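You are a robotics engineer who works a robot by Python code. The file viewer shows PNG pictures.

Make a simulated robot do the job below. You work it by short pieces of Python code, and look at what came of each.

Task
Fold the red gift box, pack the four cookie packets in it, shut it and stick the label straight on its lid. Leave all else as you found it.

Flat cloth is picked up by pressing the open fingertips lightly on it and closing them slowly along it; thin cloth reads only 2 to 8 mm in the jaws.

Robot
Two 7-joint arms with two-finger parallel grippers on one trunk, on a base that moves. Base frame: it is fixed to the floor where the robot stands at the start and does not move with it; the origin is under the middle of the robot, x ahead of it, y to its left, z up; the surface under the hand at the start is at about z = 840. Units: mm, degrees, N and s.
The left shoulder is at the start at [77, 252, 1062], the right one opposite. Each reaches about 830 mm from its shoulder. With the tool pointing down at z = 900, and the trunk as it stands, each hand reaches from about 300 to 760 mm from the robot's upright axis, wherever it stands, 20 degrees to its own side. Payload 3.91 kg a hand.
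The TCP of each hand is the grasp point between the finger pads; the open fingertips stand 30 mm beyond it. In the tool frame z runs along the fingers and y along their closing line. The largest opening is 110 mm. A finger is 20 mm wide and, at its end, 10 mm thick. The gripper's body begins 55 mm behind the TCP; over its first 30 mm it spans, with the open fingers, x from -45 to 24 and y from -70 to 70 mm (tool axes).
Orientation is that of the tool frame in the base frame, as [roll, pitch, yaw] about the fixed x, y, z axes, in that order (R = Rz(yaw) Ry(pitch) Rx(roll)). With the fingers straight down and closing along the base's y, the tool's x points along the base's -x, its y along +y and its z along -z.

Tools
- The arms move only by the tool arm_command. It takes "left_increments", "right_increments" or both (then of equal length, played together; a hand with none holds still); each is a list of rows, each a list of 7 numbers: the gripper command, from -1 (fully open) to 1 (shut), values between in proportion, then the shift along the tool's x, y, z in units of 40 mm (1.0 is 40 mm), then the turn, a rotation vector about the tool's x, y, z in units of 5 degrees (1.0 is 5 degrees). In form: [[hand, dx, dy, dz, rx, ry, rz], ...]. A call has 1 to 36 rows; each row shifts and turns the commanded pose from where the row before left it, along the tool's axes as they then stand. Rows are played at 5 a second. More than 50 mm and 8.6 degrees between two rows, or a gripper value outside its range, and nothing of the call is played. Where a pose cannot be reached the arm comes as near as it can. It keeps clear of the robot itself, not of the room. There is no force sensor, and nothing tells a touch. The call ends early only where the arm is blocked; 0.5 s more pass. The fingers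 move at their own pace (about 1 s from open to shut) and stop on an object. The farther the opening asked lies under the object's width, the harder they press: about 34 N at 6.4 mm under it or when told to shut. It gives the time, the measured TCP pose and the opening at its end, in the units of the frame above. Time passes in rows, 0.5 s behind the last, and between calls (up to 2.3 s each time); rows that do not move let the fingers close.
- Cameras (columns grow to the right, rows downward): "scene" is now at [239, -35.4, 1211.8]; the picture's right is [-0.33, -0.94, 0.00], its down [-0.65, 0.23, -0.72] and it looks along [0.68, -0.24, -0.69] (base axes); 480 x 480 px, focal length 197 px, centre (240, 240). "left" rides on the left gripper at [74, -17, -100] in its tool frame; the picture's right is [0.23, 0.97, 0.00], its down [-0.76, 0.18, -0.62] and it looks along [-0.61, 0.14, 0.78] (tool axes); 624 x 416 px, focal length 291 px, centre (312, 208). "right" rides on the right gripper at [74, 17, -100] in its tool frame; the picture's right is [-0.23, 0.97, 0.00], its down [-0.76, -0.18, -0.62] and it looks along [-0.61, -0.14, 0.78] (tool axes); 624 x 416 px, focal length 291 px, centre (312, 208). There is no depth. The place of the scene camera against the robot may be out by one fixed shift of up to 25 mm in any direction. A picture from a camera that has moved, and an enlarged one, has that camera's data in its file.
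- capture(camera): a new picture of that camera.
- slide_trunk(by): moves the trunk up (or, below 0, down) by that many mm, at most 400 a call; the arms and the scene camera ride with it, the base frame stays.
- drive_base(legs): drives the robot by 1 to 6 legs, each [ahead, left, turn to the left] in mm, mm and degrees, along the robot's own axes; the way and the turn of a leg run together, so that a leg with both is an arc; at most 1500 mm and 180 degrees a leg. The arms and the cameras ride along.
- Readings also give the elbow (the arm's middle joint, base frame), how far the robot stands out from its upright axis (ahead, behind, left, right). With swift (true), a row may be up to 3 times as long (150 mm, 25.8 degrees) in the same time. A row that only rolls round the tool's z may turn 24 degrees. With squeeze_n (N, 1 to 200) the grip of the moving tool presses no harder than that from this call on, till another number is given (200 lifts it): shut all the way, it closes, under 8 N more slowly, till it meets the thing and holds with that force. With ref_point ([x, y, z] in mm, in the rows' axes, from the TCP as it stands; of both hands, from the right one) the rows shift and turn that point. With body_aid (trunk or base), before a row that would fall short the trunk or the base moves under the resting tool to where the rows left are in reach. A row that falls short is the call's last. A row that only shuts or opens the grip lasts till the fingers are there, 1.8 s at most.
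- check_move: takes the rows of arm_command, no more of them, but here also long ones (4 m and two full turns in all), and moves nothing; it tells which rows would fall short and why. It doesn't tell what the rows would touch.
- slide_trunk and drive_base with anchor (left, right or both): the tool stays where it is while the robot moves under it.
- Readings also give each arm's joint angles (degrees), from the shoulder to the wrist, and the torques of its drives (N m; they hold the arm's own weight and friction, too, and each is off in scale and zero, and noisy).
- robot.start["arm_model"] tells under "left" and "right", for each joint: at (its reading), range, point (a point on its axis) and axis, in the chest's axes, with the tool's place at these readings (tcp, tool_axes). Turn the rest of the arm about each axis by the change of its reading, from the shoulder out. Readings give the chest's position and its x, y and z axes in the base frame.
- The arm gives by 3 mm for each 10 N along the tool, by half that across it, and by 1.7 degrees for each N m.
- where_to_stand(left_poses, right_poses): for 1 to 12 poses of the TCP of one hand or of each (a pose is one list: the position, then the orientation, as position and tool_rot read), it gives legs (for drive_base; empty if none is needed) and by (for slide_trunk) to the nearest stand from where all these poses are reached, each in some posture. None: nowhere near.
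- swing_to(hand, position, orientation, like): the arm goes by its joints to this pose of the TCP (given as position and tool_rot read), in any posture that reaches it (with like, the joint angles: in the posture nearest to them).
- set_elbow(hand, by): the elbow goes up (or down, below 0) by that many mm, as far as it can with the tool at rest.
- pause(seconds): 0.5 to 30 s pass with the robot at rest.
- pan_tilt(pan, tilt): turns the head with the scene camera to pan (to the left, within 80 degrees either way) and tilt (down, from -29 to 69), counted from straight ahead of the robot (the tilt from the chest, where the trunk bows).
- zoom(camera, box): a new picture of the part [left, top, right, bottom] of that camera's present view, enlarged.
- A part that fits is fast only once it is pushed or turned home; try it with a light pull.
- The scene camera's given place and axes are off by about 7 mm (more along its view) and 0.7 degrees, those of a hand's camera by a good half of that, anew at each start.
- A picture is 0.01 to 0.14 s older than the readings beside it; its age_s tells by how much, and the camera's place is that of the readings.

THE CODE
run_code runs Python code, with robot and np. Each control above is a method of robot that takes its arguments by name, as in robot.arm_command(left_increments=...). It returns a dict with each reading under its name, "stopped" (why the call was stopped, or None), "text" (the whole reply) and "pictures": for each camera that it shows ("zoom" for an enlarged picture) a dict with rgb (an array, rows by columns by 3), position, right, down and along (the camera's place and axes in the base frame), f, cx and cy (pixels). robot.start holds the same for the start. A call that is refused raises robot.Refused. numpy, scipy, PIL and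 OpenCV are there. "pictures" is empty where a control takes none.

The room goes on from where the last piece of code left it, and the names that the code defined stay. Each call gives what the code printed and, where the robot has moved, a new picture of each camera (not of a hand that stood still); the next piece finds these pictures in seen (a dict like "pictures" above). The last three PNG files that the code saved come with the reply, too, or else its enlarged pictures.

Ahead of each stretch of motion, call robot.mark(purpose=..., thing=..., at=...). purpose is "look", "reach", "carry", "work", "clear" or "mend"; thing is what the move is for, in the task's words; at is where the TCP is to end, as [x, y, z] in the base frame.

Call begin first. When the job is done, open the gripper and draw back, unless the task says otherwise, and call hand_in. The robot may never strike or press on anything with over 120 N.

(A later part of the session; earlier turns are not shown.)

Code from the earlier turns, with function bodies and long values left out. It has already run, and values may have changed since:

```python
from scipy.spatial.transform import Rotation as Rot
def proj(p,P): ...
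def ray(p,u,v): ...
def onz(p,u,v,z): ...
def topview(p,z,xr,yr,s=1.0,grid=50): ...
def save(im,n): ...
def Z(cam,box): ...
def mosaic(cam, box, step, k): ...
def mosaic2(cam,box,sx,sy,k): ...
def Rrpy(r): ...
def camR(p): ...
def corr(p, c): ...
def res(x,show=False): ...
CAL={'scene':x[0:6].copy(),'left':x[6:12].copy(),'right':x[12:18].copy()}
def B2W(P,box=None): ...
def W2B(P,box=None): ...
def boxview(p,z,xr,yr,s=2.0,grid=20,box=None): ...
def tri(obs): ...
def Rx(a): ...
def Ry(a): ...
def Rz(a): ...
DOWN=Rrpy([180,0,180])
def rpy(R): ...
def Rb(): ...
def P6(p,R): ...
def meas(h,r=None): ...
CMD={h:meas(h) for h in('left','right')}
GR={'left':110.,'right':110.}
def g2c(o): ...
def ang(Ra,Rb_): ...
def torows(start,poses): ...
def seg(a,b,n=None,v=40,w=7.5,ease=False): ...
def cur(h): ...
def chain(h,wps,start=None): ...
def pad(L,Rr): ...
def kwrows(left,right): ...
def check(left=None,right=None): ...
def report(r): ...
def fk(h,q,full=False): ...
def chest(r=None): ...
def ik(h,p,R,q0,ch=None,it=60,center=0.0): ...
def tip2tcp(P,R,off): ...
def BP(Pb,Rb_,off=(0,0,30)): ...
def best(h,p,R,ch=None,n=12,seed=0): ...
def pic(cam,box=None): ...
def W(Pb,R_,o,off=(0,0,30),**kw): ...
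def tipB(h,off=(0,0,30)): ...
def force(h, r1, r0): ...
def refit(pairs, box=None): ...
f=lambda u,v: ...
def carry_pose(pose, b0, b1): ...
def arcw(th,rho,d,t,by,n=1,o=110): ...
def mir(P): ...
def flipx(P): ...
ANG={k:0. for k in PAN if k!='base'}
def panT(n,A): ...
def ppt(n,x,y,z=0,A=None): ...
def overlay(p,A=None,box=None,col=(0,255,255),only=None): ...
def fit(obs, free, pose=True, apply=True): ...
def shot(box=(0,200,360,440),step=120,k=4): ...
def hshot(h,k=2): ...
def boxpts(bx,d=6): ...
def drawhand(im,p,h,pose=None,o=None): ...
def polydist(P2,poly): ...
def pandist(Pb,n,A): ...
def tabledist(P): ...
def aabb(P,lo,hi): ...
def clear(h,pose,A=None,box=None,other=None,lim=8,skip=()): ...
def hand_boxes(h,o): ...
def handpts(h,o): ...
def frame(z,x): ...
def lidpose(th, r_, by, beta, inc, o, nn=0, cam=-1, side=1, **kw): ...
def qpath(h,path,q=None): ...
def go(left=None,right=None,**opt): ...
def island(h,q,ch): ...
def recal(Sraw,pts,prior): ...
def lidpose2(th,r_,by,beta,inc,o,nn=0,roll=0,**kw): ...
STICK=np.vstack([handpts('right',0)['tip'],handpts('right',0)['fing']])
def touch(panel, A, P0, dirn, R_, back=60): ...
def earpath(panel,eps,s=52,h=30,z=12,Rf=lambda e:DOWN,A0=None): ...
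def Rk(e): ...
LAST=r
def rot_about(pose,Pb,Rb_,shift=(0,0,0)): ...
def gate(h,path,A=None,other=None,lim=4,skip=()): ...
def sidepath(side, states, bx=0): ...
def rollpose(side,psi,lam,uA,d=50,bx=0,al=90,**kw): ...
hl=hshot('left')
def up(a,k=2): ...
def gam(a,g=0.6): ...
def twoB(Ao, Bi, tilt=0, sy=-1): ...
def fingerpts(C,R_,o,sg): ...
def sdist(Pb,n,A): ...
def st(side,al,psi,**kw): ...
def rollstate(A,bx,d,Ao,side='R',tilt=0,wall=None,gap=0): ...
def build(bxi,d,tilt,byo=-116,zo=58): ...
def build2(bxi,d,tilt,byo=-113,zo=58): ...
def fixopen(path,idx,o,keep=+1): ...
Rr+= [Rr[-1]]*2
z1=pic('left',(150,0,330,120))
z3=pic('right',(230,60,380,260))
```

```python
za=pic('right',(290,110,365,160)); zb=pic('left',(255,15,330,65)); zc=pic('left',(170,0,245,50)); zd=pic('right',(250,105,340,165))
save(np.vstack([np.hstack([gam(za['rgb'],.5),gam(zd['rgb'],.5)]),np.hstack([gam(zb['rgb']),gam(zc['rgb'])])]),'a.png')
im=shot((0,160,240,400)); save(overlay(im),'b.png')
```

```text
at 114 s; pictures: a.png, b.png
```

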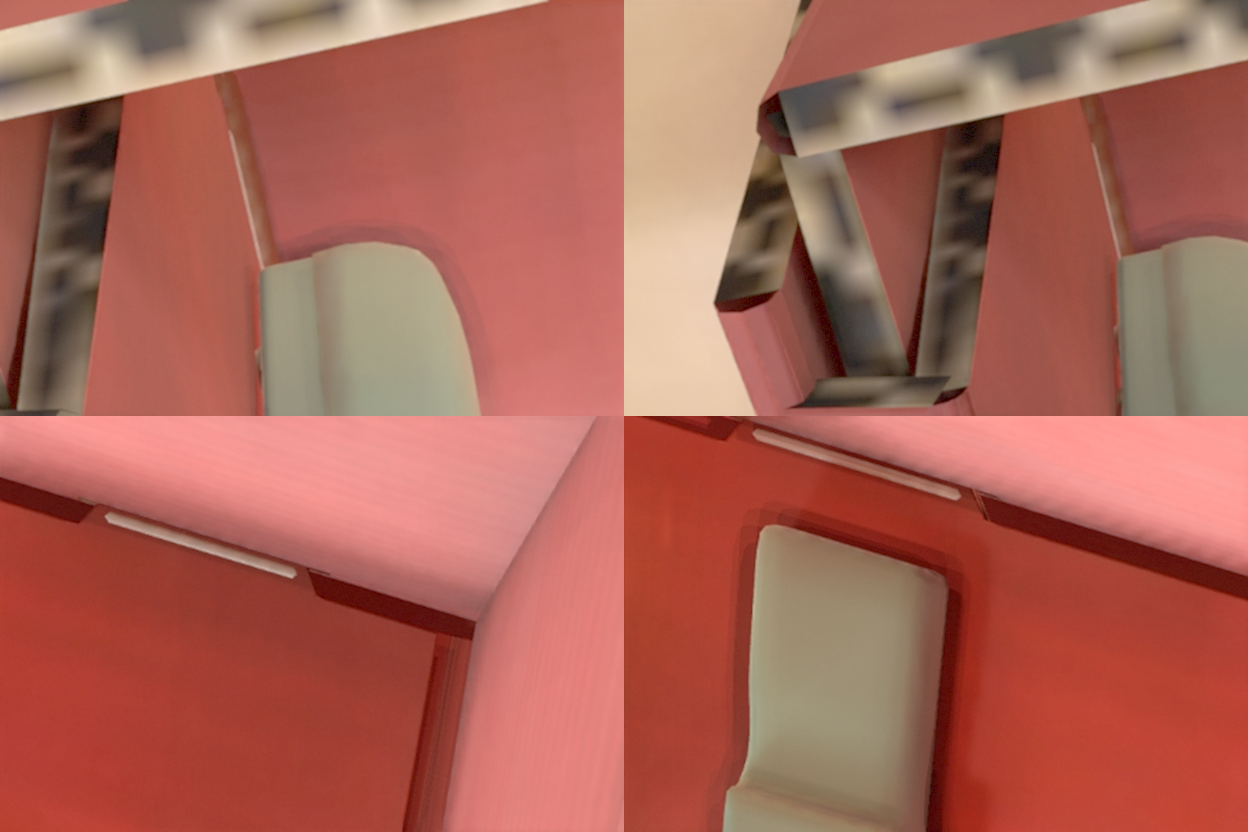

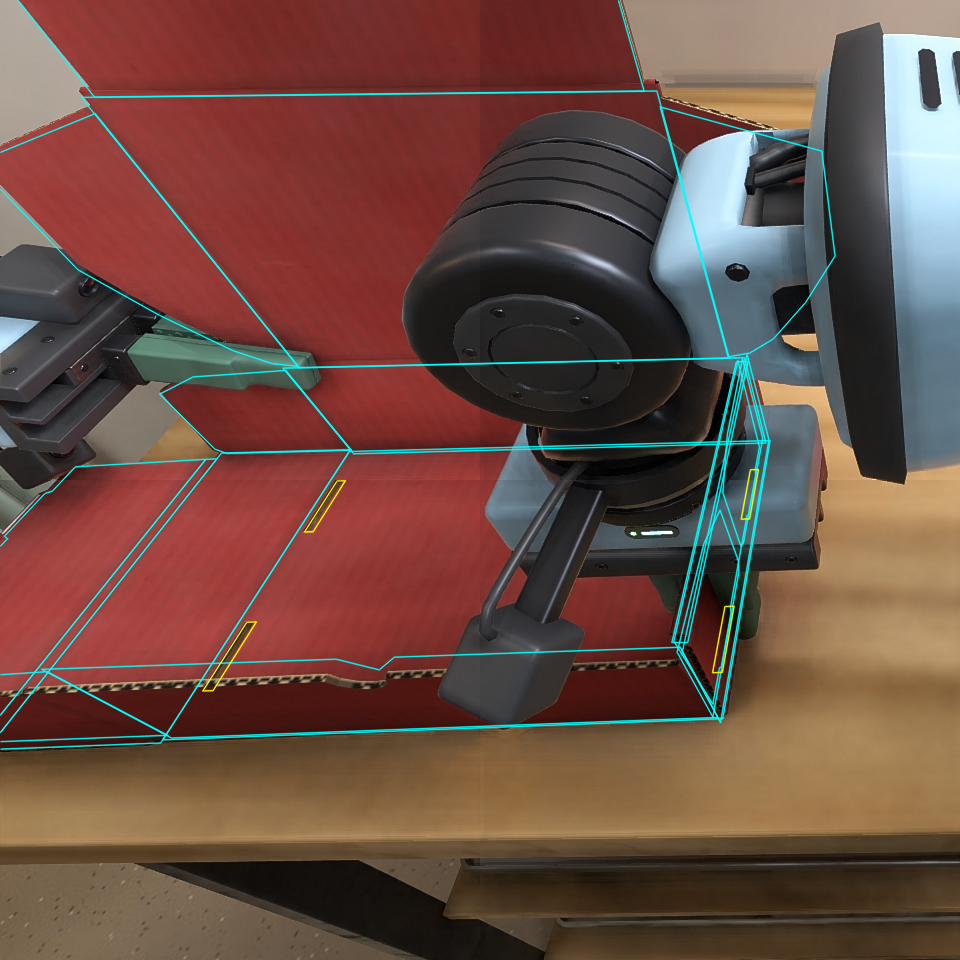

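```python
Rr=chain('right',[W((-36,-122,6),DOWN,12,n=1),W((-36,-122,4),DOWN,12,n=1)])
robot.mark(purpose='work',thing='right inner wall of the red gift box, tabs into slots',at=[float(x) for x in Rr[-1][0]])
r=go(None,Rr)
def tabs():
    za=pic('right',(290,110,365,160)); zb=pic('left',(255,15,330,65)); zc=pic('left',(170,0,330,106)); zd=pic('right',(250,105,340,165))
    save(np.vstack([np.hstack([gam(za['rgb'],.5),gam(zd['rgb'],.5)]),np.hstack([gam(zb['rgb']),gam(zc['rgb'])])]),'a.png')
tabs()
```

```text
left B [ 84.6 132.4  76.9] meas-cmd [-1.4 -1.  -0.2] rot [-0.   0.1 -0.3] open 2.8 q [74.7, 48.7, -22.3, 69.0, 129.8, -95.4, -76.4]
right B [ -36.9 -121.8   33.5] meas-cmd [-0.9  0.2 -0.5] rot [ 0.1 -0.1  0.1] open 11.8 q [123.0, -0.9, -90.5, 91.0, 90.8, -89.3, 92.1]
t 114.3 stopped None chest [59.5, -300.3, 1074.4]
at 114 s; pictures: scene, right, a.png
```

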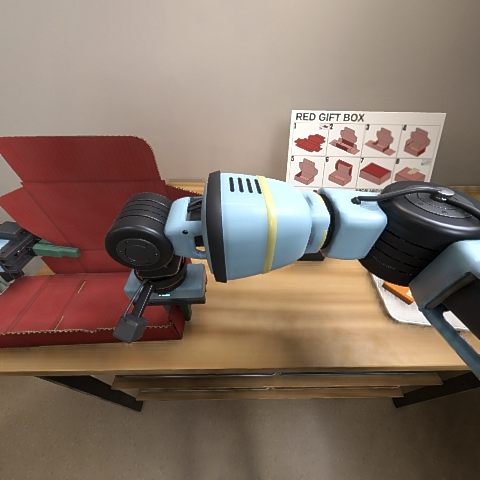

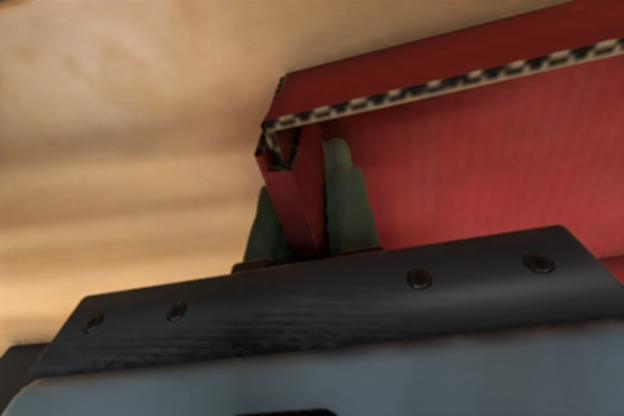

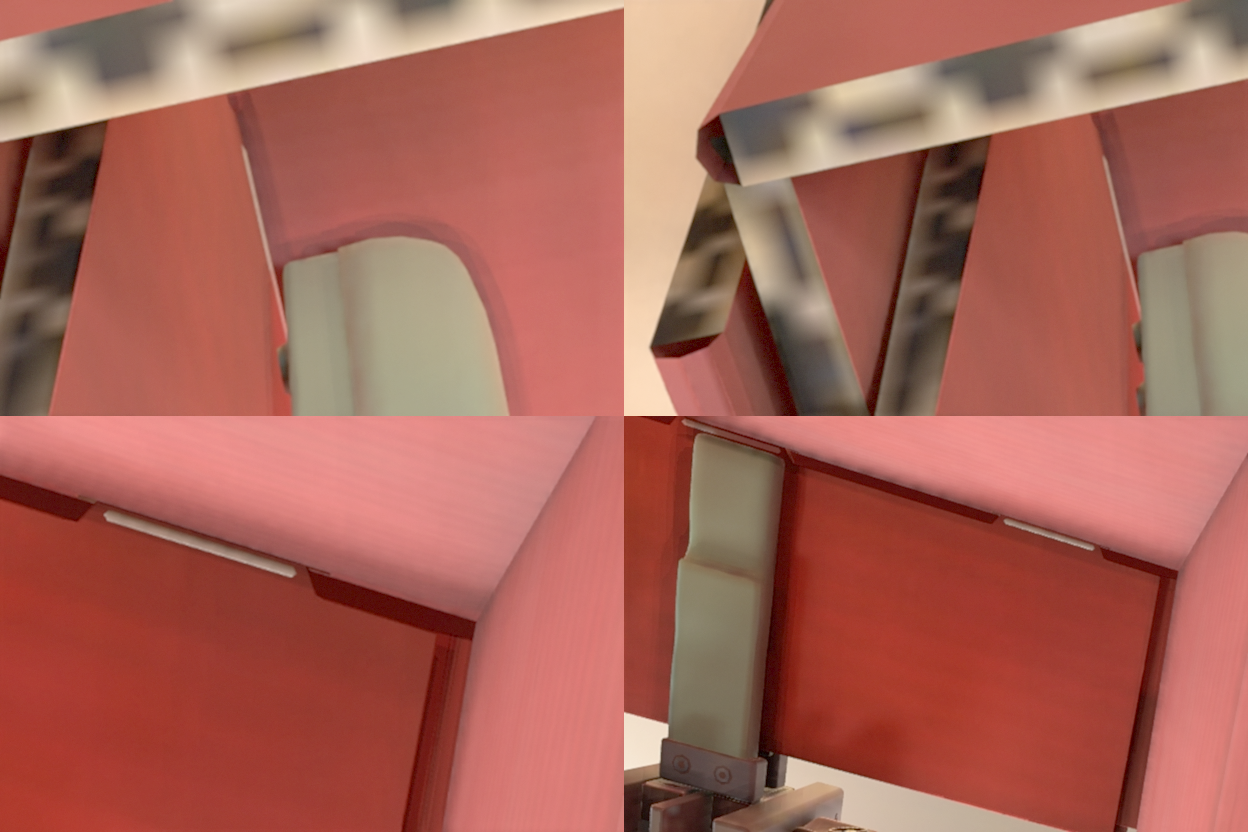

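```python
Rr=chain('right',[W((-35,-119,9),DOWN,17,n=1),W((-30,-118.5,30),DOWN,18,n=1)])
robot.mark(purpose='reach',thing='top of the right wall of the red gift box',at=[float(x) for x in Rr[-1][0]])
r=go(None,Rr)
def tabs():
    za=pic('right',(290,90,380,150)); zb=pic('left',(255,15,330,65)); zc=pic('left',(170,0,330,106)); zd=pic('right',(240,80,375,170))
    save(np.vstack([np.hstack([gam(za['rgb'],.5),gam(zd['rgb'],.5)]),np.hstack([gam(zb['rgb']),gam(zc['rgb'])])]),'a.png')
tabs()
```

```text
left B [ 84.6 132.6  76.9] meas-cmd [-1.4 -0.8 -0.2] rot [-0.1  0.1 -0.4] open 2.8 q [74.6, 48.7, -22.3, 68.9, 129.8, -95.4, -76.4]
right B [ -29.4 -117.9   59.7] meas-cmd [ 0.6  0.6 -0.3] rot [ 0.1 -0.   0.1] open 17.7 q [125.0, -1.5, -88.2, 88.9, 92.7, -91.7, 90.7]
t 115.2 stopped None chest [59.4, -300.3, 1074.4]
at 115 s; pictures: scene, right, a.png
```

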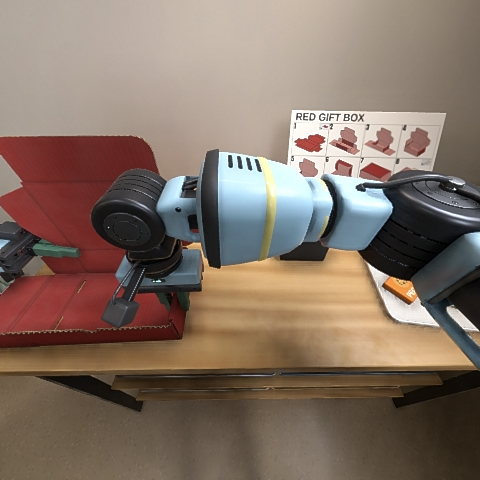

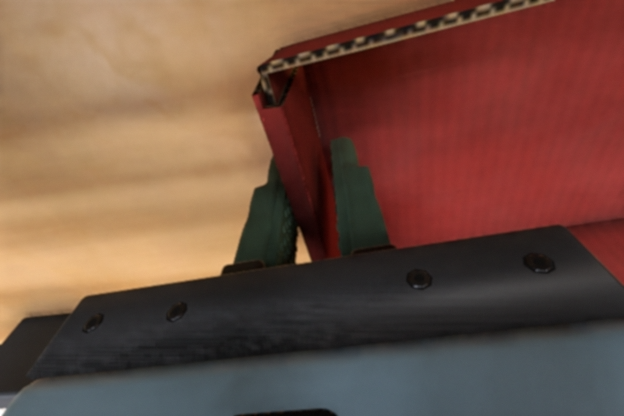

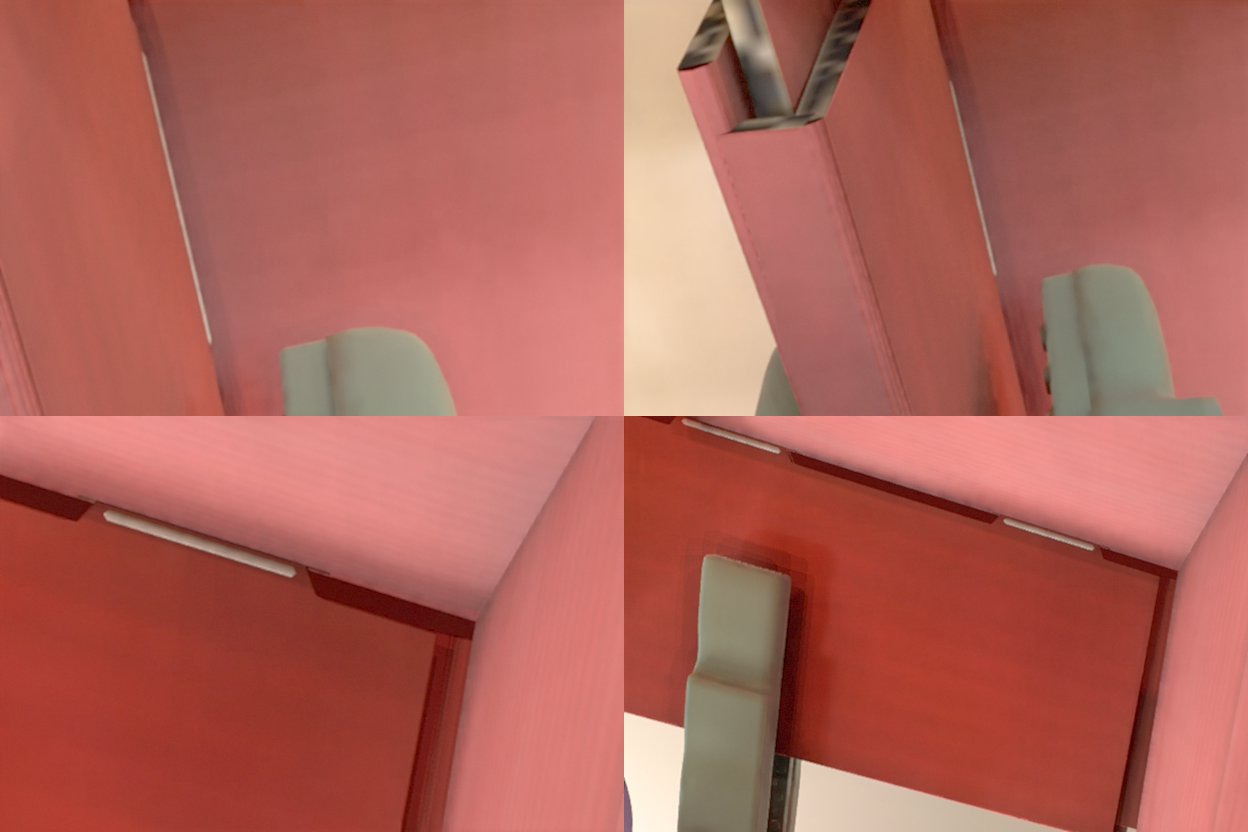

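```python
Rr=chain('right',[W((-20,-119.5,62),DOWN,18,n=1),W((-10,-119.5,88),DOWN,18,n=1),W((-3,-118,92),DOWN,0,n=1),W((0,-117.5,82),DOWN,0,n=1),W((0,-117.5,73),DOWN,0,n=1),W((0,-117.5,66),DOWN,0,n=1)])
robot.mark(purpose='work',thing='right wall of the red gift box, press tabs home',at=[float(x) for x in Rr[-1][0]])
r=go(None,Rr)
def tabs():
    za=pic('right',(240,0,420,120)); zb=pic('left',(255,15,330,65)); zc=pic('left',(170,0,330,106)); zd=pic('right',(200,60,425,210))
    save(np.vstack([np.hstack([gam(za['rgb'],.5),gam(zd['rgb'],.5)]),np.hstack([gam(zb['rgb']),gam(zc['rgb'])])]),'a.png')
tabs()
```

```text
left B [ 84.3 132.6  77. ] meas-cmd [-1.7 -0.8 -0.1] rot [ 0.1  0.  -0.3] open 2.8 q [74.4, 48.6, -22.4, 68.6, 129.6, -95.4, -76.9]
right B [   1.1 -116.3  105.5] meas-cmd [1.1 1.2 9.5] rot [ 0.5 -0.2  0.2] open 0.0 q [128.2, -2.6, -85.2, 81.1, 95.4, -95.0, 84.4]
t 116.7 stopped None chest [59.5, -302.3, 1077.7]
at 117 s; pictures: scene, right, a.png
```

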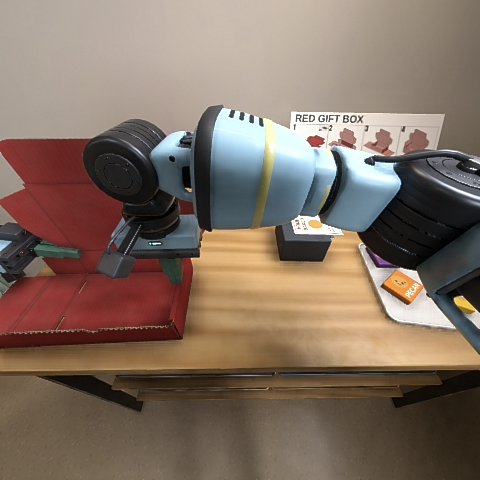

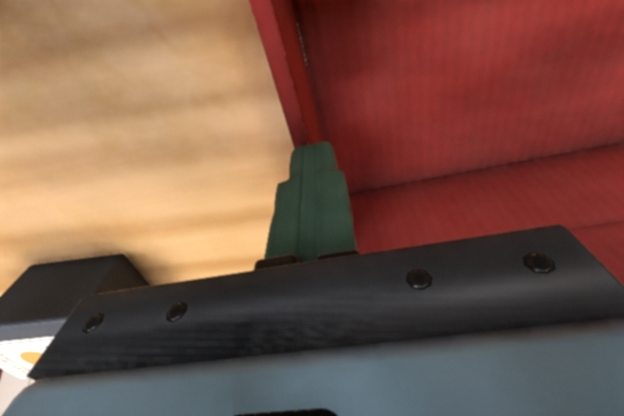

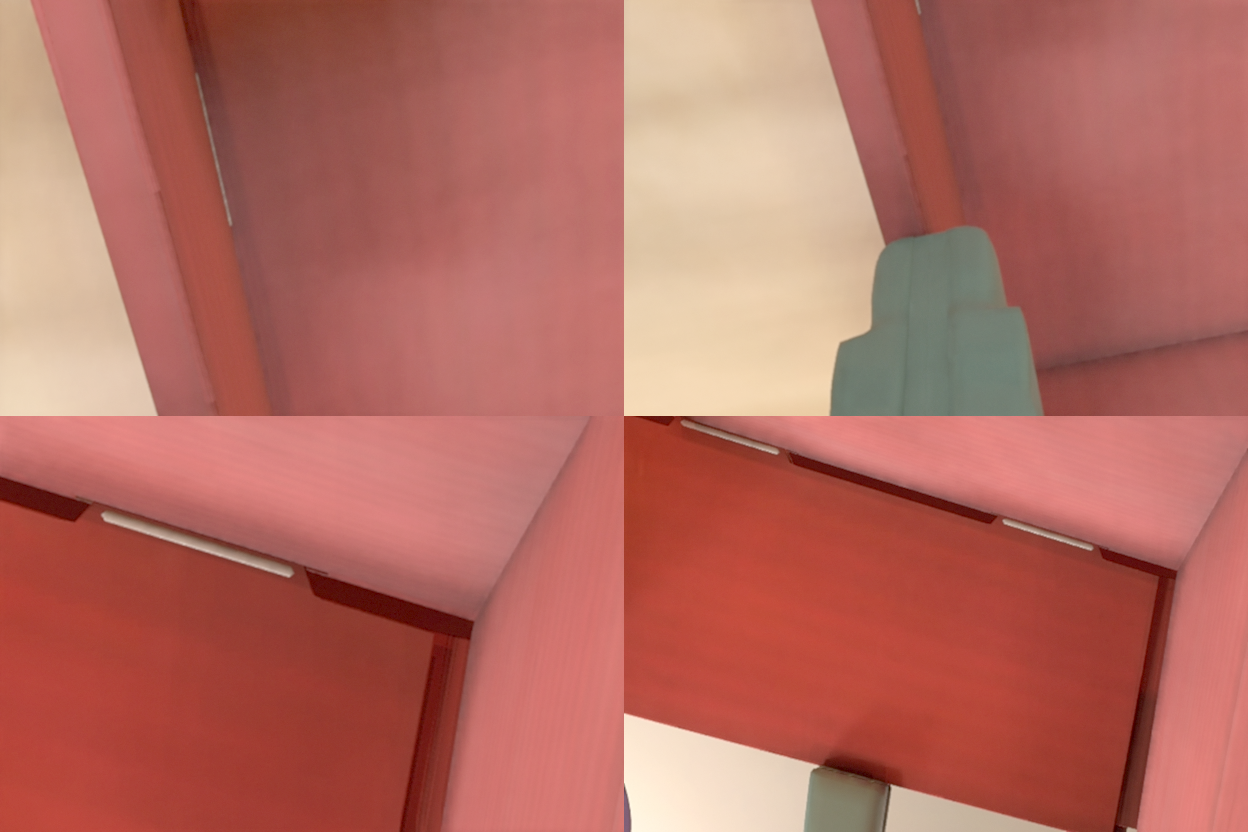

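```python
Rp=Ry(-30)@DOWN; print(Rp.round(2))
wps=[W((2,-119,90),Ry(-5)@DOWN,10,n=1),W((14,-120.5,88),Ry(-18)@DOWN,18,n=2),W((22,-120.5,50),Ry(-26)@DOWN,18,n=2),W((26,-120.5,17),Rp,18,n=2),W((26,-120.7,11),Rp,9,n=1),W((26,-121,7),Rp,2,n=1),W((26,-121,1),Rp,2,n=1)]
Rr=chain('right',wps)
ANG.update(SR=72,IR=108,F=87,K=88)
for i,w_ in enumerate(Rr): print(i,clear('right',w_,ANG,other=(*CMD['left'],3),lim=5))
print(qpath('right',Rr)); r=check(None,Rr)
```

```text
[[-0.87  0.    0.5 ]
 [ 0.    1.    0.  ]
 [-0.5   0.   -0.87]]
0 {}
1 {}
2 {}
3 {'tip-OR': 4.8, 'tip-IR': 3.9}
4 {'tip-OR': 4.8, 'tip-IR': 3.9, 'fing-OR': 4.8, 'fing-IR': 3.9}
5 {'tip-OR': 4.8, 'tip-IR': 3.9, 'fing-OR': 4.8, 'fing-IR': 3.9}
6 {'tip-OR': 4.8, 'tip-IR': 3.9, 'fing-OR': 4.8, 'fing-IR': 3.9, 'rail-SR': 3.8}
7 {'tip-KR': 2.5, 'tip-OR': 0.5, 'tip-IR': 0.0, 'fing-KR': 2.5, 'fing-FR': 2.5, 'fing-OR': 0.5, 'fing-SR': 0.5, 'fing-IR': 0.0, 'rail-OR': 1.3, 'rail-SR': 0.0, 'rail-IR': 0.0}
8 {'tip-base': 1.7, 'tip-KR': 0.0, 'tip-OR': 0.0, 'tip-IR': 0.0, 'tip-table': 4.5, 'fing-KR': 0.0, 'fing-FR': 0.0, 'fing-OR': 0.0, 'fing-SR': 0.0, 'fing-IR': 0.0, 'rail-FR': 1.6, 'rail-OR': 0.0, 'rail-SR': 0.0, 'rail-IR': 0.0}
9 {'tip-base': 0.0, 'tip-KR': 0.0, 'tip-OR': 0.0, 'tip-IR': 0.0, 'tip-table': -1.5, 'fing-KR': 0.0, 'fing-FR': 0.0, 'fing-OR': 0.0, 'fing-SR': 0.0, 'fing-IR': 0.0, 'rail-FR': 1.1, 'rail-OR': 0.0, 'rail-SR': 0.0, 'rail-IR': 0.0, 'house-SR': 4.5}
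(array([ 128.,   -2., -101.,   99.,   65.,  -85.,  105.]), [(0, 20), (0, 21), (0, 21), (0, 21), (0, 21), (0, 20), (0, 20), (0, 20), (0, 20), (0, 20)])
every row is in reach
at 117 s; pictures: scene
```

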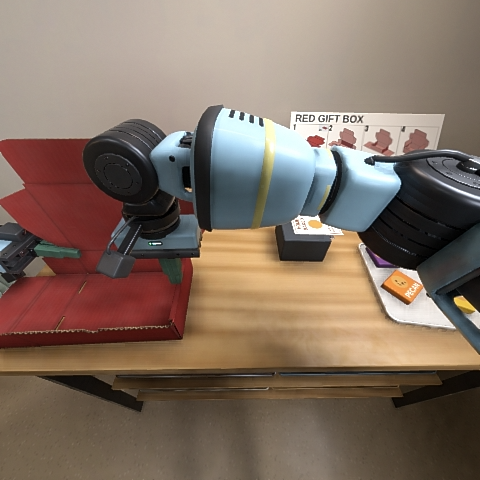

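```python
Rr+=[Rr[-1]]
robot.mark(purpose='work',thing='right wall of the red gift box, press tabs home',at=[float(x) for x in Rr[-1][0]])
r=go(None,Rr)
print(tipB('right') if callable(tipB) else '')
def tabs():
    za=pic('right',(240,0,420,120)); zb=pic('left',(255,15,330,65)); zc=pic('left',(170,0,330,106)); zd=pic('right',(200,60,425,210))
    save(np.vstack([np.hstack([gam(za['rgb'],.5),gam(zd['rgb'],.5)]),np.hstack([gam(zb['rgb']),gam(zc['rgb'])])]),'a.png')
tabs()
```

```text
left B [ 84.5 132.   77.4] meas-cmd [-1.5 -1.4  0.3] rot [ 0.2 -0.1 -0.2] open 2.8 q [74.4, 48.6, -22.5, 68.5, 129.5, -95.4, -77.1]
right B [  11.7 -121.8   41. ] meas-cmd [ 0.7 -0.8 14. ] rot [ 0.4 -0.2  0. ] open 8.9 q [128.8, -1.8, -99.7, 99.4, 65.7, -85.4, 104.6]
t 119.0 stopped None chest [57.4, -302.0, 1078.7]
[  26.8 -121.6   15.1]
at 119 s; pictures: scene, right, a.png
```

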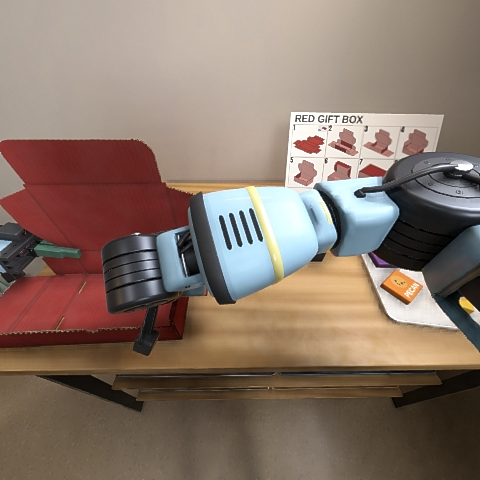

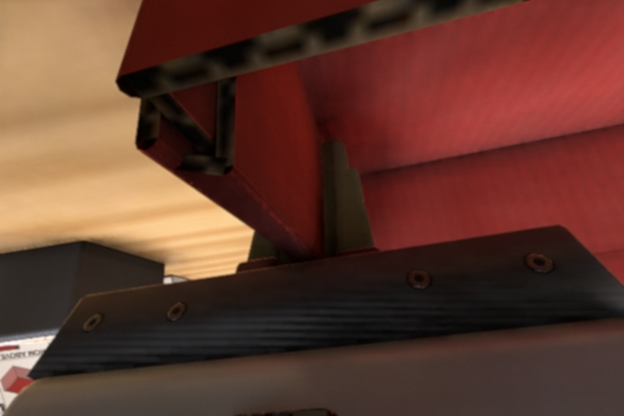

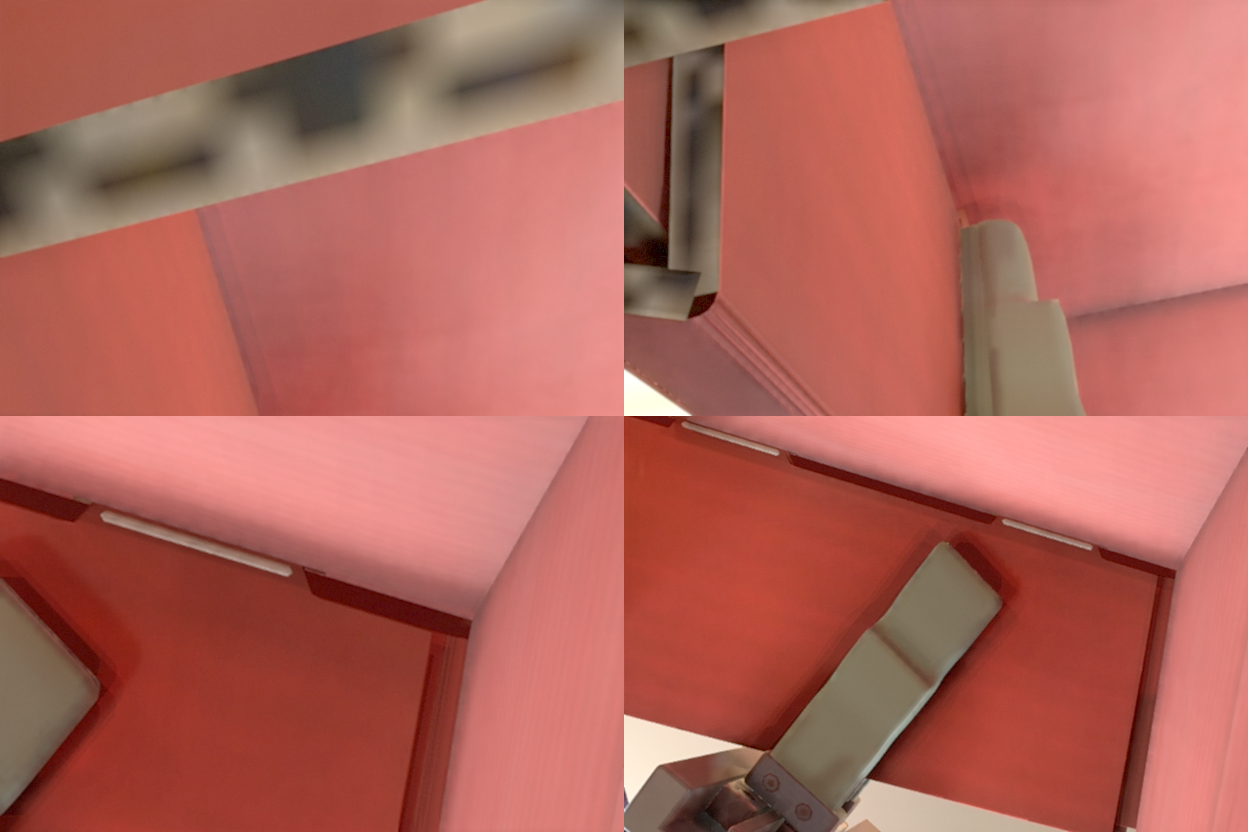

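```python
print(CAL); print(STICK.min(0),STICK.max(0))
print(W2B(CMD['left'][0]),(Rb().T@CMD['left'][1]).round(2),GR)
```

```text
{'scene': array([ 3.35, -7.67, -1.75,  0.2 ,  0.01, -0.63]), 'left': array([ 1.06, -0.44,  3.  , -0.13, -0.17,  0.08]), 'right': array([-0.26,  1.83,  4.5 ,  0.13, -0.06, -0.31])}
[-10. -15. -68.] [10. 15. 30.]
[ 85.95 133.41  77.15] [[-0.04  1.   -0.  ]
 [ 0.22  0.01 -0.97]
 [-0.97 -0.03 -0.22]] {'left': 0.0, 'right': 2.0}
at 119 s; pictures: none, as the robot has not moved
```

```python
ANG.update(F=88,K=88,SR=70,IR=110)
def RfK(e):
    E=[0,60,120,176]
    hx=np.interp(e,E,[0,-.22,-.38,-.42]); hy=np.interp(e,E,[.85,.7,.35,.1]); ya=np.radians(np.interp(e,E,[90,128,162,180]))
    return frame([-hx,-hy,-1],[np.cos(ya),np.sin(ya),0])
R0=Rb().T@CMD['left'][1]
eps=[0,25,50,75,100,125,150,168,176]
Pk=earpath('KL',eps,s=52,h=30,z=30,Rf=RfK)
wps=[W((85.5,112,73),R0,16,n=1),W((86,152,88),frame([0,-.93,-.37],[0,.3,-1]),14,n=1),W((96,176,84),frame([0,-.82,-.57],[0,.5,-1]),0,n=2),W(Pk[0]+[4,2,8],RfK(0),0,n=2)]
As=[dict(ANG)]*4
for e,P in zip(eps[1:],Pk[1:]):
    wps.append(W(P,RfK(e),0)); A=dict(ANG);A['KL']=e; As.append(A)
oth=(*meas('right'),9)
L=[];a=cur('left')
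for w_,A in zip(wps,As):
    s_=chain('left',[w_],start=a); a=s_[-1]; L+=s_
    print(np.round(W2B(w_[0]+w_[1]@np.array([0,0,30.])),0),len(s_),clear('left',w_,A,other=oth,lim=9))
print(len(L),qpath('left',L)); r=check(L,None)
q=np.array(LAST['left_joint angles'])
for p,R,o in L[::3]:
    q,e,m=ik('left',p,R,q,it=16,center=5); print(island('left',q,chest())[0].round(0),end=' ')
```

```text
[ 86. 112.  73.] 1 {'tip-K': 2.8, 'tip-lid': 2.8, 'tip-WL': 2.8, 'tip-KL': 2.8, 'fing-WL': 2.9, 'fing-KL': 3.0, 'cam-IL': 8.8}
[ 86. 152.  88.] 1 {'tip-WL': 2.2}
[ 96. 176.  84.] 2 {}
[101. 174.  38.] 2 {'tip-KL': 8.4, 'fing-KL': 3.6}
[ 69. 172.  30.] 3 {'tip-KL': 0.0, 'fing-KL': 0.0}
[ 48. 163.  30.] 3 {'tip-KL': 0.0, 'fing-KL': 3.3}
[ 33. 146.  30.] 2 {'tip-KL': 0.0, 'fing-KL': 6.4}
[ 26. 125.  30.] 2 {'tip-KL': 0.2, 'fing-KL': 7.8}
[ 29. 102.  30.] 2 {'tip-KL': 0.0, 'fing-KL': 8.2}
[43. 82. 30.] 2 {'tip-KL': 0.0, 'fing-KL': 8.9}
[57. 72. 30.] 1 {'tip-KL': 0.0}
[65. 69. 30.] 1 {'tip-K': 4.4, 'tip-KL': 0.0}
22 (array([ 98.,  61., -60., 119.,  69., -85.,  54.]), [(0, 18), (0, 12), (0, 11), (0, 11), (0, 14), (0, 17), (0, 20), (0, 24), (0, 27), (0, 30), (0, 33), (0, 36), (0, 40), (0, 39), (0, 34), (0, 29), (0, 26), (0, 23), (0, 22), (0, 22), (0, 23), (0, 24)])
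every row is in reach
95.0 101.0 82.0 54.0 52.0 57.0 55.0 83.0
at 119 s; pictures: scene
```

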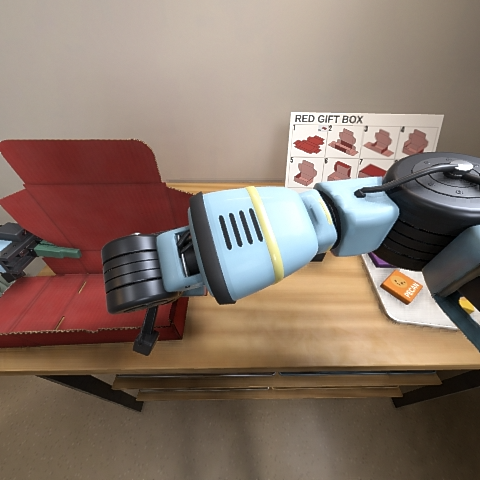

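```python
wps[2]=W((104,178,88),frame([0,-.82,-.57],[0,.5,-1]),0,n=2); wps[3]=W((110,175,42),RfK(0),0,n=2)
L=chain('left',wps)
A=dict(ANG);A['K']=81
for i in range(7): print(i,clear('left',L[i],A,lim=6))
print([k for k in LAST if 'elbow' in k], LAST.get('left_elbow'))
for cen in(0,5):
    q=np.array(LAST['left_joint angles']); out=[]
    for p,R,o in L:
        q,e,m=ik('left',p,R,q,it=16,center=cen); d,el=island('left',q,chest()); out.append((int(d),el.round(0).astype(int).tolist()))
    print(out[::2])
```

```text
0 {'tip-K': 1.5, 'tip-lid': 0.0, 'tip-WL': 0.0, 'tip-KL': 1.6, 'fing-WL': 0.0, 'fing-KL': 2.0}
1 {'tip-WL': 0.0}
2 {}
3 {}
4 {}
5 {}
6 {'tip-KL': 0.0, 'fing-KL': 0.1}
['left_elbow', 'right_elbow'] [254.0, 193.0, 919.3]
[(94, [252, 192, 922]), (100, [271, 201, 967]), (111, [281, 199, 982]), (89, [260, 212, 975]), (57, [222, 235, 975]), (46, [198, 248, 981]), (44, [175, 260, 994]), (48, [163, 266, 1005]), (48, [172, 263, 1002]), (48, [200, 249, 987]), (72, [243, 222, 971])]
[(95, [253, 192, 921]), (98, [269, 205, 972]), (108, [276, 206, 995]), (88, [255, 222, 998]), (63, [218, 245, 1004]), (59, [194, 257, 1012]), (61, [172, 266, 1023]), (66, [161, 271, 1032]), (65, [169, 268, 1030]), (64, [197, 257, 1020]), (80, [240, 235, 1010])]
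at 119 s; pictures: none, as the robot has not moved
```

```python
Rr=chain('right',[W((26.5,-121.3,12),Rp,2,n=1)])
robot.mark(purpose='work',thing='back-left ear of the red gift box',at=[float(x) for x in L[-1][0]])
r=go(L,Rr)
print(r['left_elbow'])
ANG['KL']=176
im=shot((0,160,240,400)); save(overlay(im),'a.png'); hl=hshot('left'); save(overlay(hl),'b.png')
```

```text
Traceback (most recent call last):
  File "code111", line 3, in <module>
    r=go(L,Rr)
  File "code53", line 5, in go
    r=_go2(left,right,**opt)
  File "code33", line 15, in go
    r=robot.arm_command(**kw,**opt); LAST=r; LOG.append({k:v for k,v in r.items() if k!='pictures'})
Refused: row 2 steps farther than a row can; nothing moved
at 119 s; pictures: scene
```

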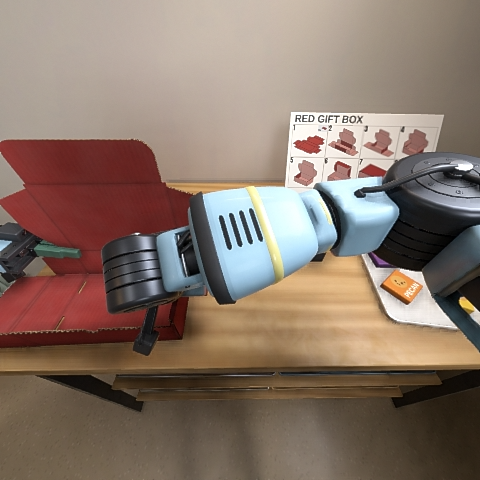

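```python
_seg0=seg
def seg(a,b,n=None,v=40,w=7.5,ease=False):
    if n is not None and not ease:
        n=max(n,int(np.ceil(max(np.linalg.norm(b[0]-a[0])/48,np.degrees(np.linalg.norm(Rot.from_matrix(a[1].T@b[1]).as_rotvec()))/8.4))))
    return _seg0(a,b,n,v,w,ease)
ANG['KL']=0
L=chain('left',wps); print(len(L))
r=go(L,Rr)
print(r['left_elbow'])
ANG['KL']=176
im=shot((0,160,240,400)); save(overlay(im),'a.png'); hl=hshot('left'); save(overlay(hl),'b.png')
```

```text
23
left B [51.9 71.  57.4] meas-cmd [-1.8 -0.7 -0.1] rot [-0.   0.1 -0.3] open 0.0 q [86.2, 56.0, -44.5, 119.7, 65.1, -93.4, 51.3]
right B [  11.6 -121.3   41. ] meas-cmd [0.1 0.  3. ] rot [ 0.3 -0.1  0.1] open 8.9 q [128.9, -1.9, -99.6, 99.4, 65.7, -85.7, 104.5]
t 124.5 stopped None chest [58.5, -301.2, 1077.3]
[256.8, 214.6, 965.1]
at 125 s; pictures: scene, left, a.png, b.png
```

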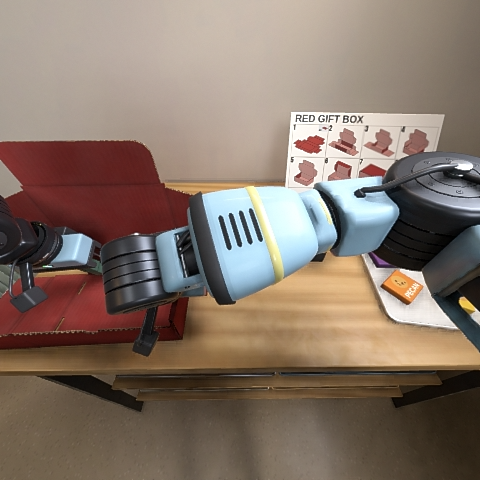

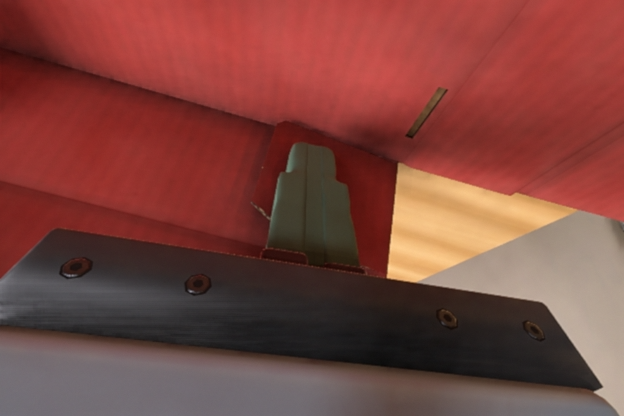

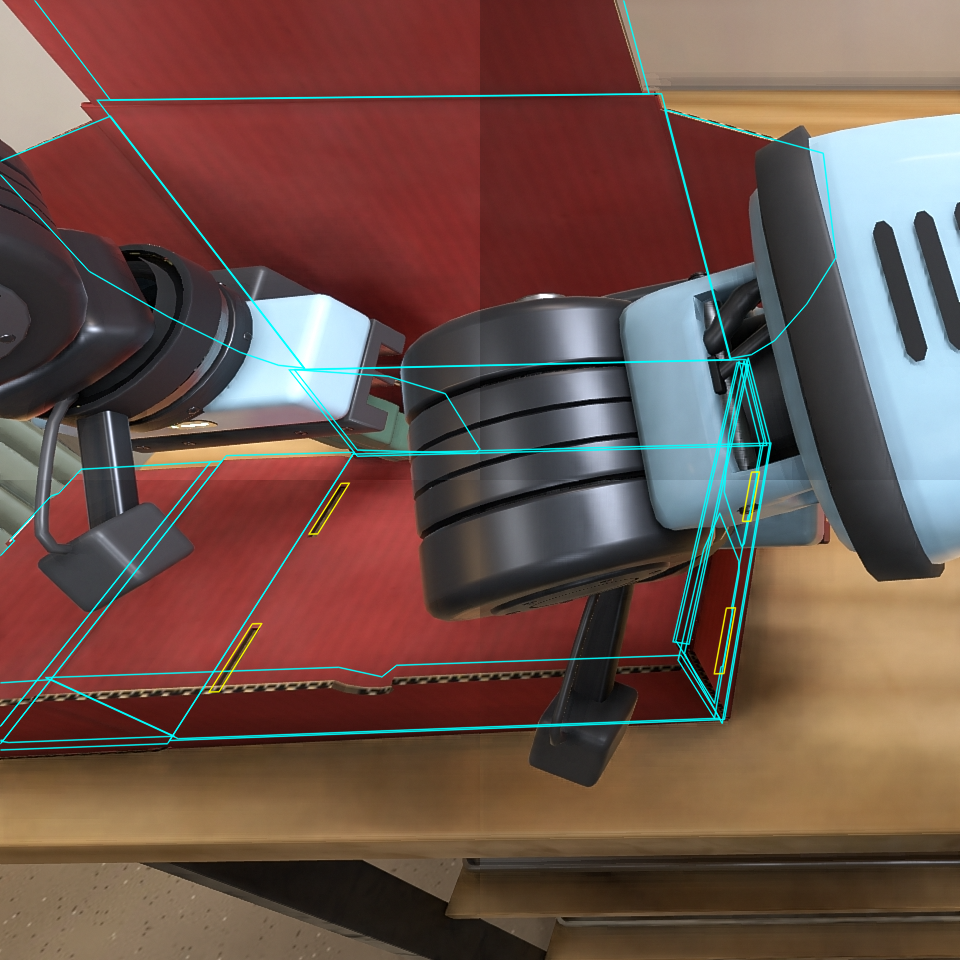

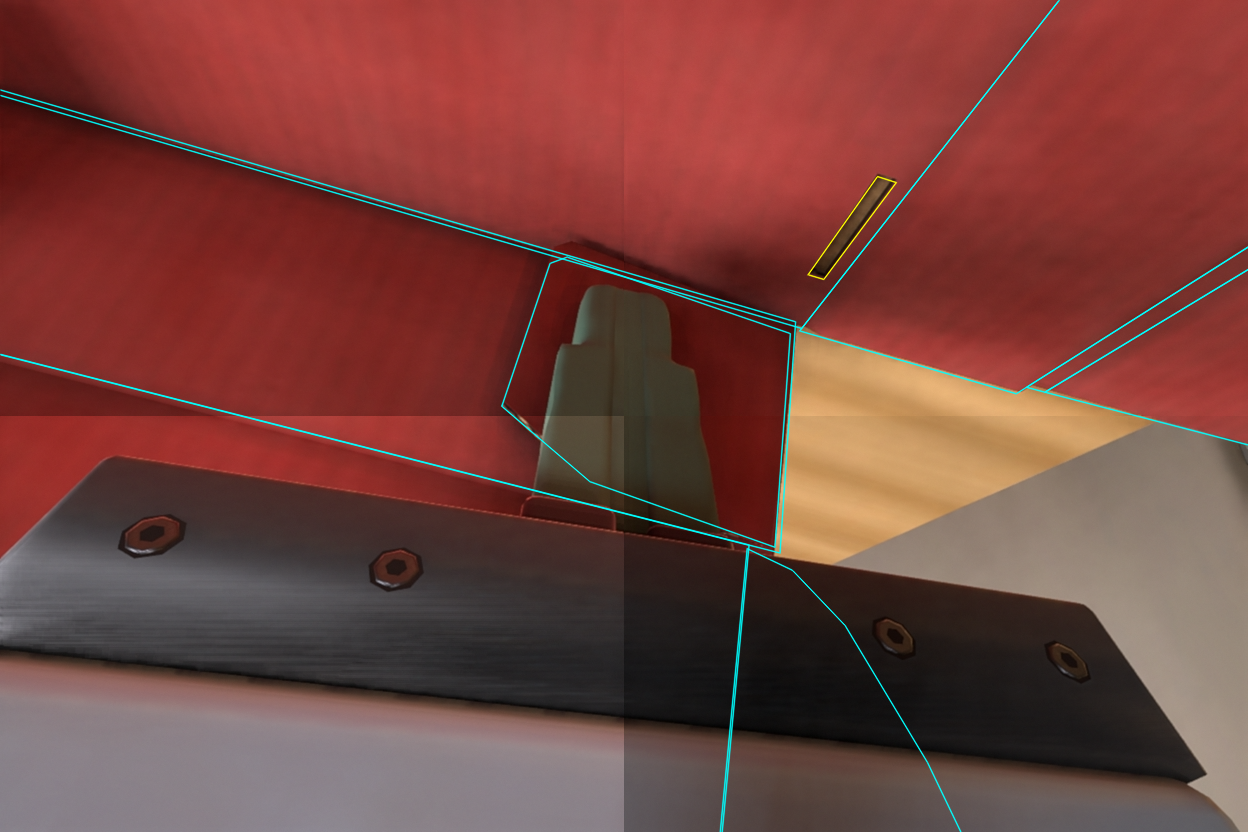

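```python
ANG.update(F=84.5,KL=85)
def RfF(e):
    E=[0,60,120,176]
    hx=np.interp(e,E,[0,0.03,.08,.12]); hy=np.interp(e,E,[.1,.1,.1,.1]); 
    return frame([-hx,-hy,-1],[-1,0,0])
epsF=[0,25,50,75,100,125,150,168,178]
Pf=earpath('FL',epsF,s=52,h=30,z=28,Rf=RfF)
Rm=lambda hx,hy: frame([-hx,-hy,-1],[-1,0,0])
wps=[W((44,83,30),Rm(-.36,.12),0,n=1),W((27,113,30),Rm(-.28,.12),0,n=1),W((0,153,30),Rm(-.2,.1),0,n=1),W((-38,190,30),Rm(-.12,.1),0,n=1),W((-72,217,30),Rm(-.04,.1),0,n=1),W((-102,214,30),RfF(0),0,n=1),W(Pf[0]+[-5,6,0],RfF(0),0,n=1)]
As=[dict(ANG)]*7
for e,P in zip(epsF[1:],Pf[1:]):
    wps.append(W(P,RfF(e),0,n=1)); A=dict(ANG);A['FL']=e; As.append(A)
L=[];a=cur('left')
for w_,A in zip(wps,As):
    s_=chain('left',[w_],start=a); a=s_[-1]; L+=s_
    print(np.round(W2B(w_[0]+w_[1]@np.array([0,0,30.])),0),len(s_),clear('left',w_,A,other=oth,lim=9))
print(len(L),qpath('left',L)); r=check(L,None)
def isl(L,h='left'):
    q=np.array(LAST[h+'_joint angles']); out=[]
    for p,R,o in L:
        q,e,m=ik(h,p,R,q,it=16,center=0); d,el=island(h,q,chest()); out.append((int(d),el.round(0).astype(int).tolist()))
    print(min(out),[o[0] for o in out])
isl(L)
```

```text
[44. 83. 30.] 1 {}
[ 27. 113.  30.] 1 {'tip-KL': 0.0, 'fing-KL': 0.0}
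[  0. 153.  30.] 1 {}
[-38. 190.  30.] 2 {}
[-72. 217.  30.] 1 {}
[-102.  214.   30.] 1 {}
[-102.  178.   28.] 1 {'tip-FL': 6.1, 'fing-FL': 4.9}
[-77. 175.  28.] 1 {'tip-FL': 3.0, 'fing-FL': 0.2}
[-55. 168.  28.] 1 {'tip-FL': 3.6, 'fing-FL': 0.0}
[-36. 150.  28.] 1 {'tip-FL': 3.4, 'fing-FL': 0.1}
[-28. 126.  28.] 1 {'tip-FL': 2.0, 'fing-FL': 0.2}
[-31. 103.  28.] 1 {'tip-FL': 0.0, 'fing-FL': 0.1}
[-43.  83.  28.] 1 {'tip-FL': 0.0, 'fing-FL': 2.8}
[-58.  72.  28.] 1 {'tip-FL': 0.0, 'fing-FL': 4.3}
[-69.  68.  28.] 1 {'tip-F': 1.7, 'tip-FL': 0.0, 'fing-F': 7.0, 'fing-FL': 4.6}
16 (array([108.,  65., -70., 124.,  98., -98.,  58.]), [(0, 22), (0, 23), (0, 23), (0, 23), (0, 23), (0, 23), (0, 19), (0, 15), (0, 19), (0, 16), (0, 13), (0, 12), (0, 13), (0, 14), (0, 15), (0, 16)])
every row is in reach
(50, [202, 251, 992]) [66, 54, 51, 56, 65, 89, 109, 88, 64, 51, 50, 59, 70, 76, 75, 73]
at 125 s; pictures: scene
```

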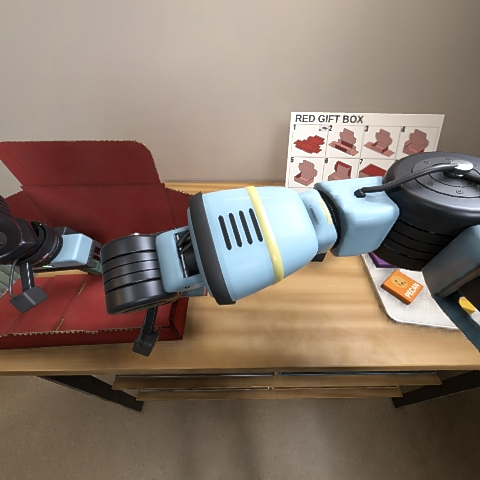

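```python
wps[4]=W((-72,222,30),Rm(-.04,.1),0,n=1); wps[5]=W((-104,219,30),RfF(0),0,n=1)
L=chain('left',wps)
robot.mark(purpose='work',thing='front-left ear of the red gift box',at=[float(x) for x in L[-1][0]])
r=go(L,None)
print(r['left_elbow'])
ANG['FL']=176
im=shot((0,160,240,400)); save(overlay(im),'a.png'); hl=hshot('left'); save(overlay(hl),'b.png')
```

```text
left B [-66.6  72.1  55.7] meas-cmd [-1.3  0.7 -1.9] rot [ 0.2 -0.6  0.1] open 0.0 q [94.8, 62.5, -53.4, 125.1, 95.1, -105.3, 60.0]
right B [   9.5 -119.7   41.1] meas-cmd [-2.   1.6  3.1] rot [ 0.3 -0.1  1.1] open 8.9 q [129.3, -1.6, -99.3, 100.1, 65.7, -85.5, 103.9]
t 128.2 stopped None chest [59.0, -300.5, 1074.3]
[239.1, 236.1, 999.6]
at 128 s; pictures: scene, left, a.png, b.png
```

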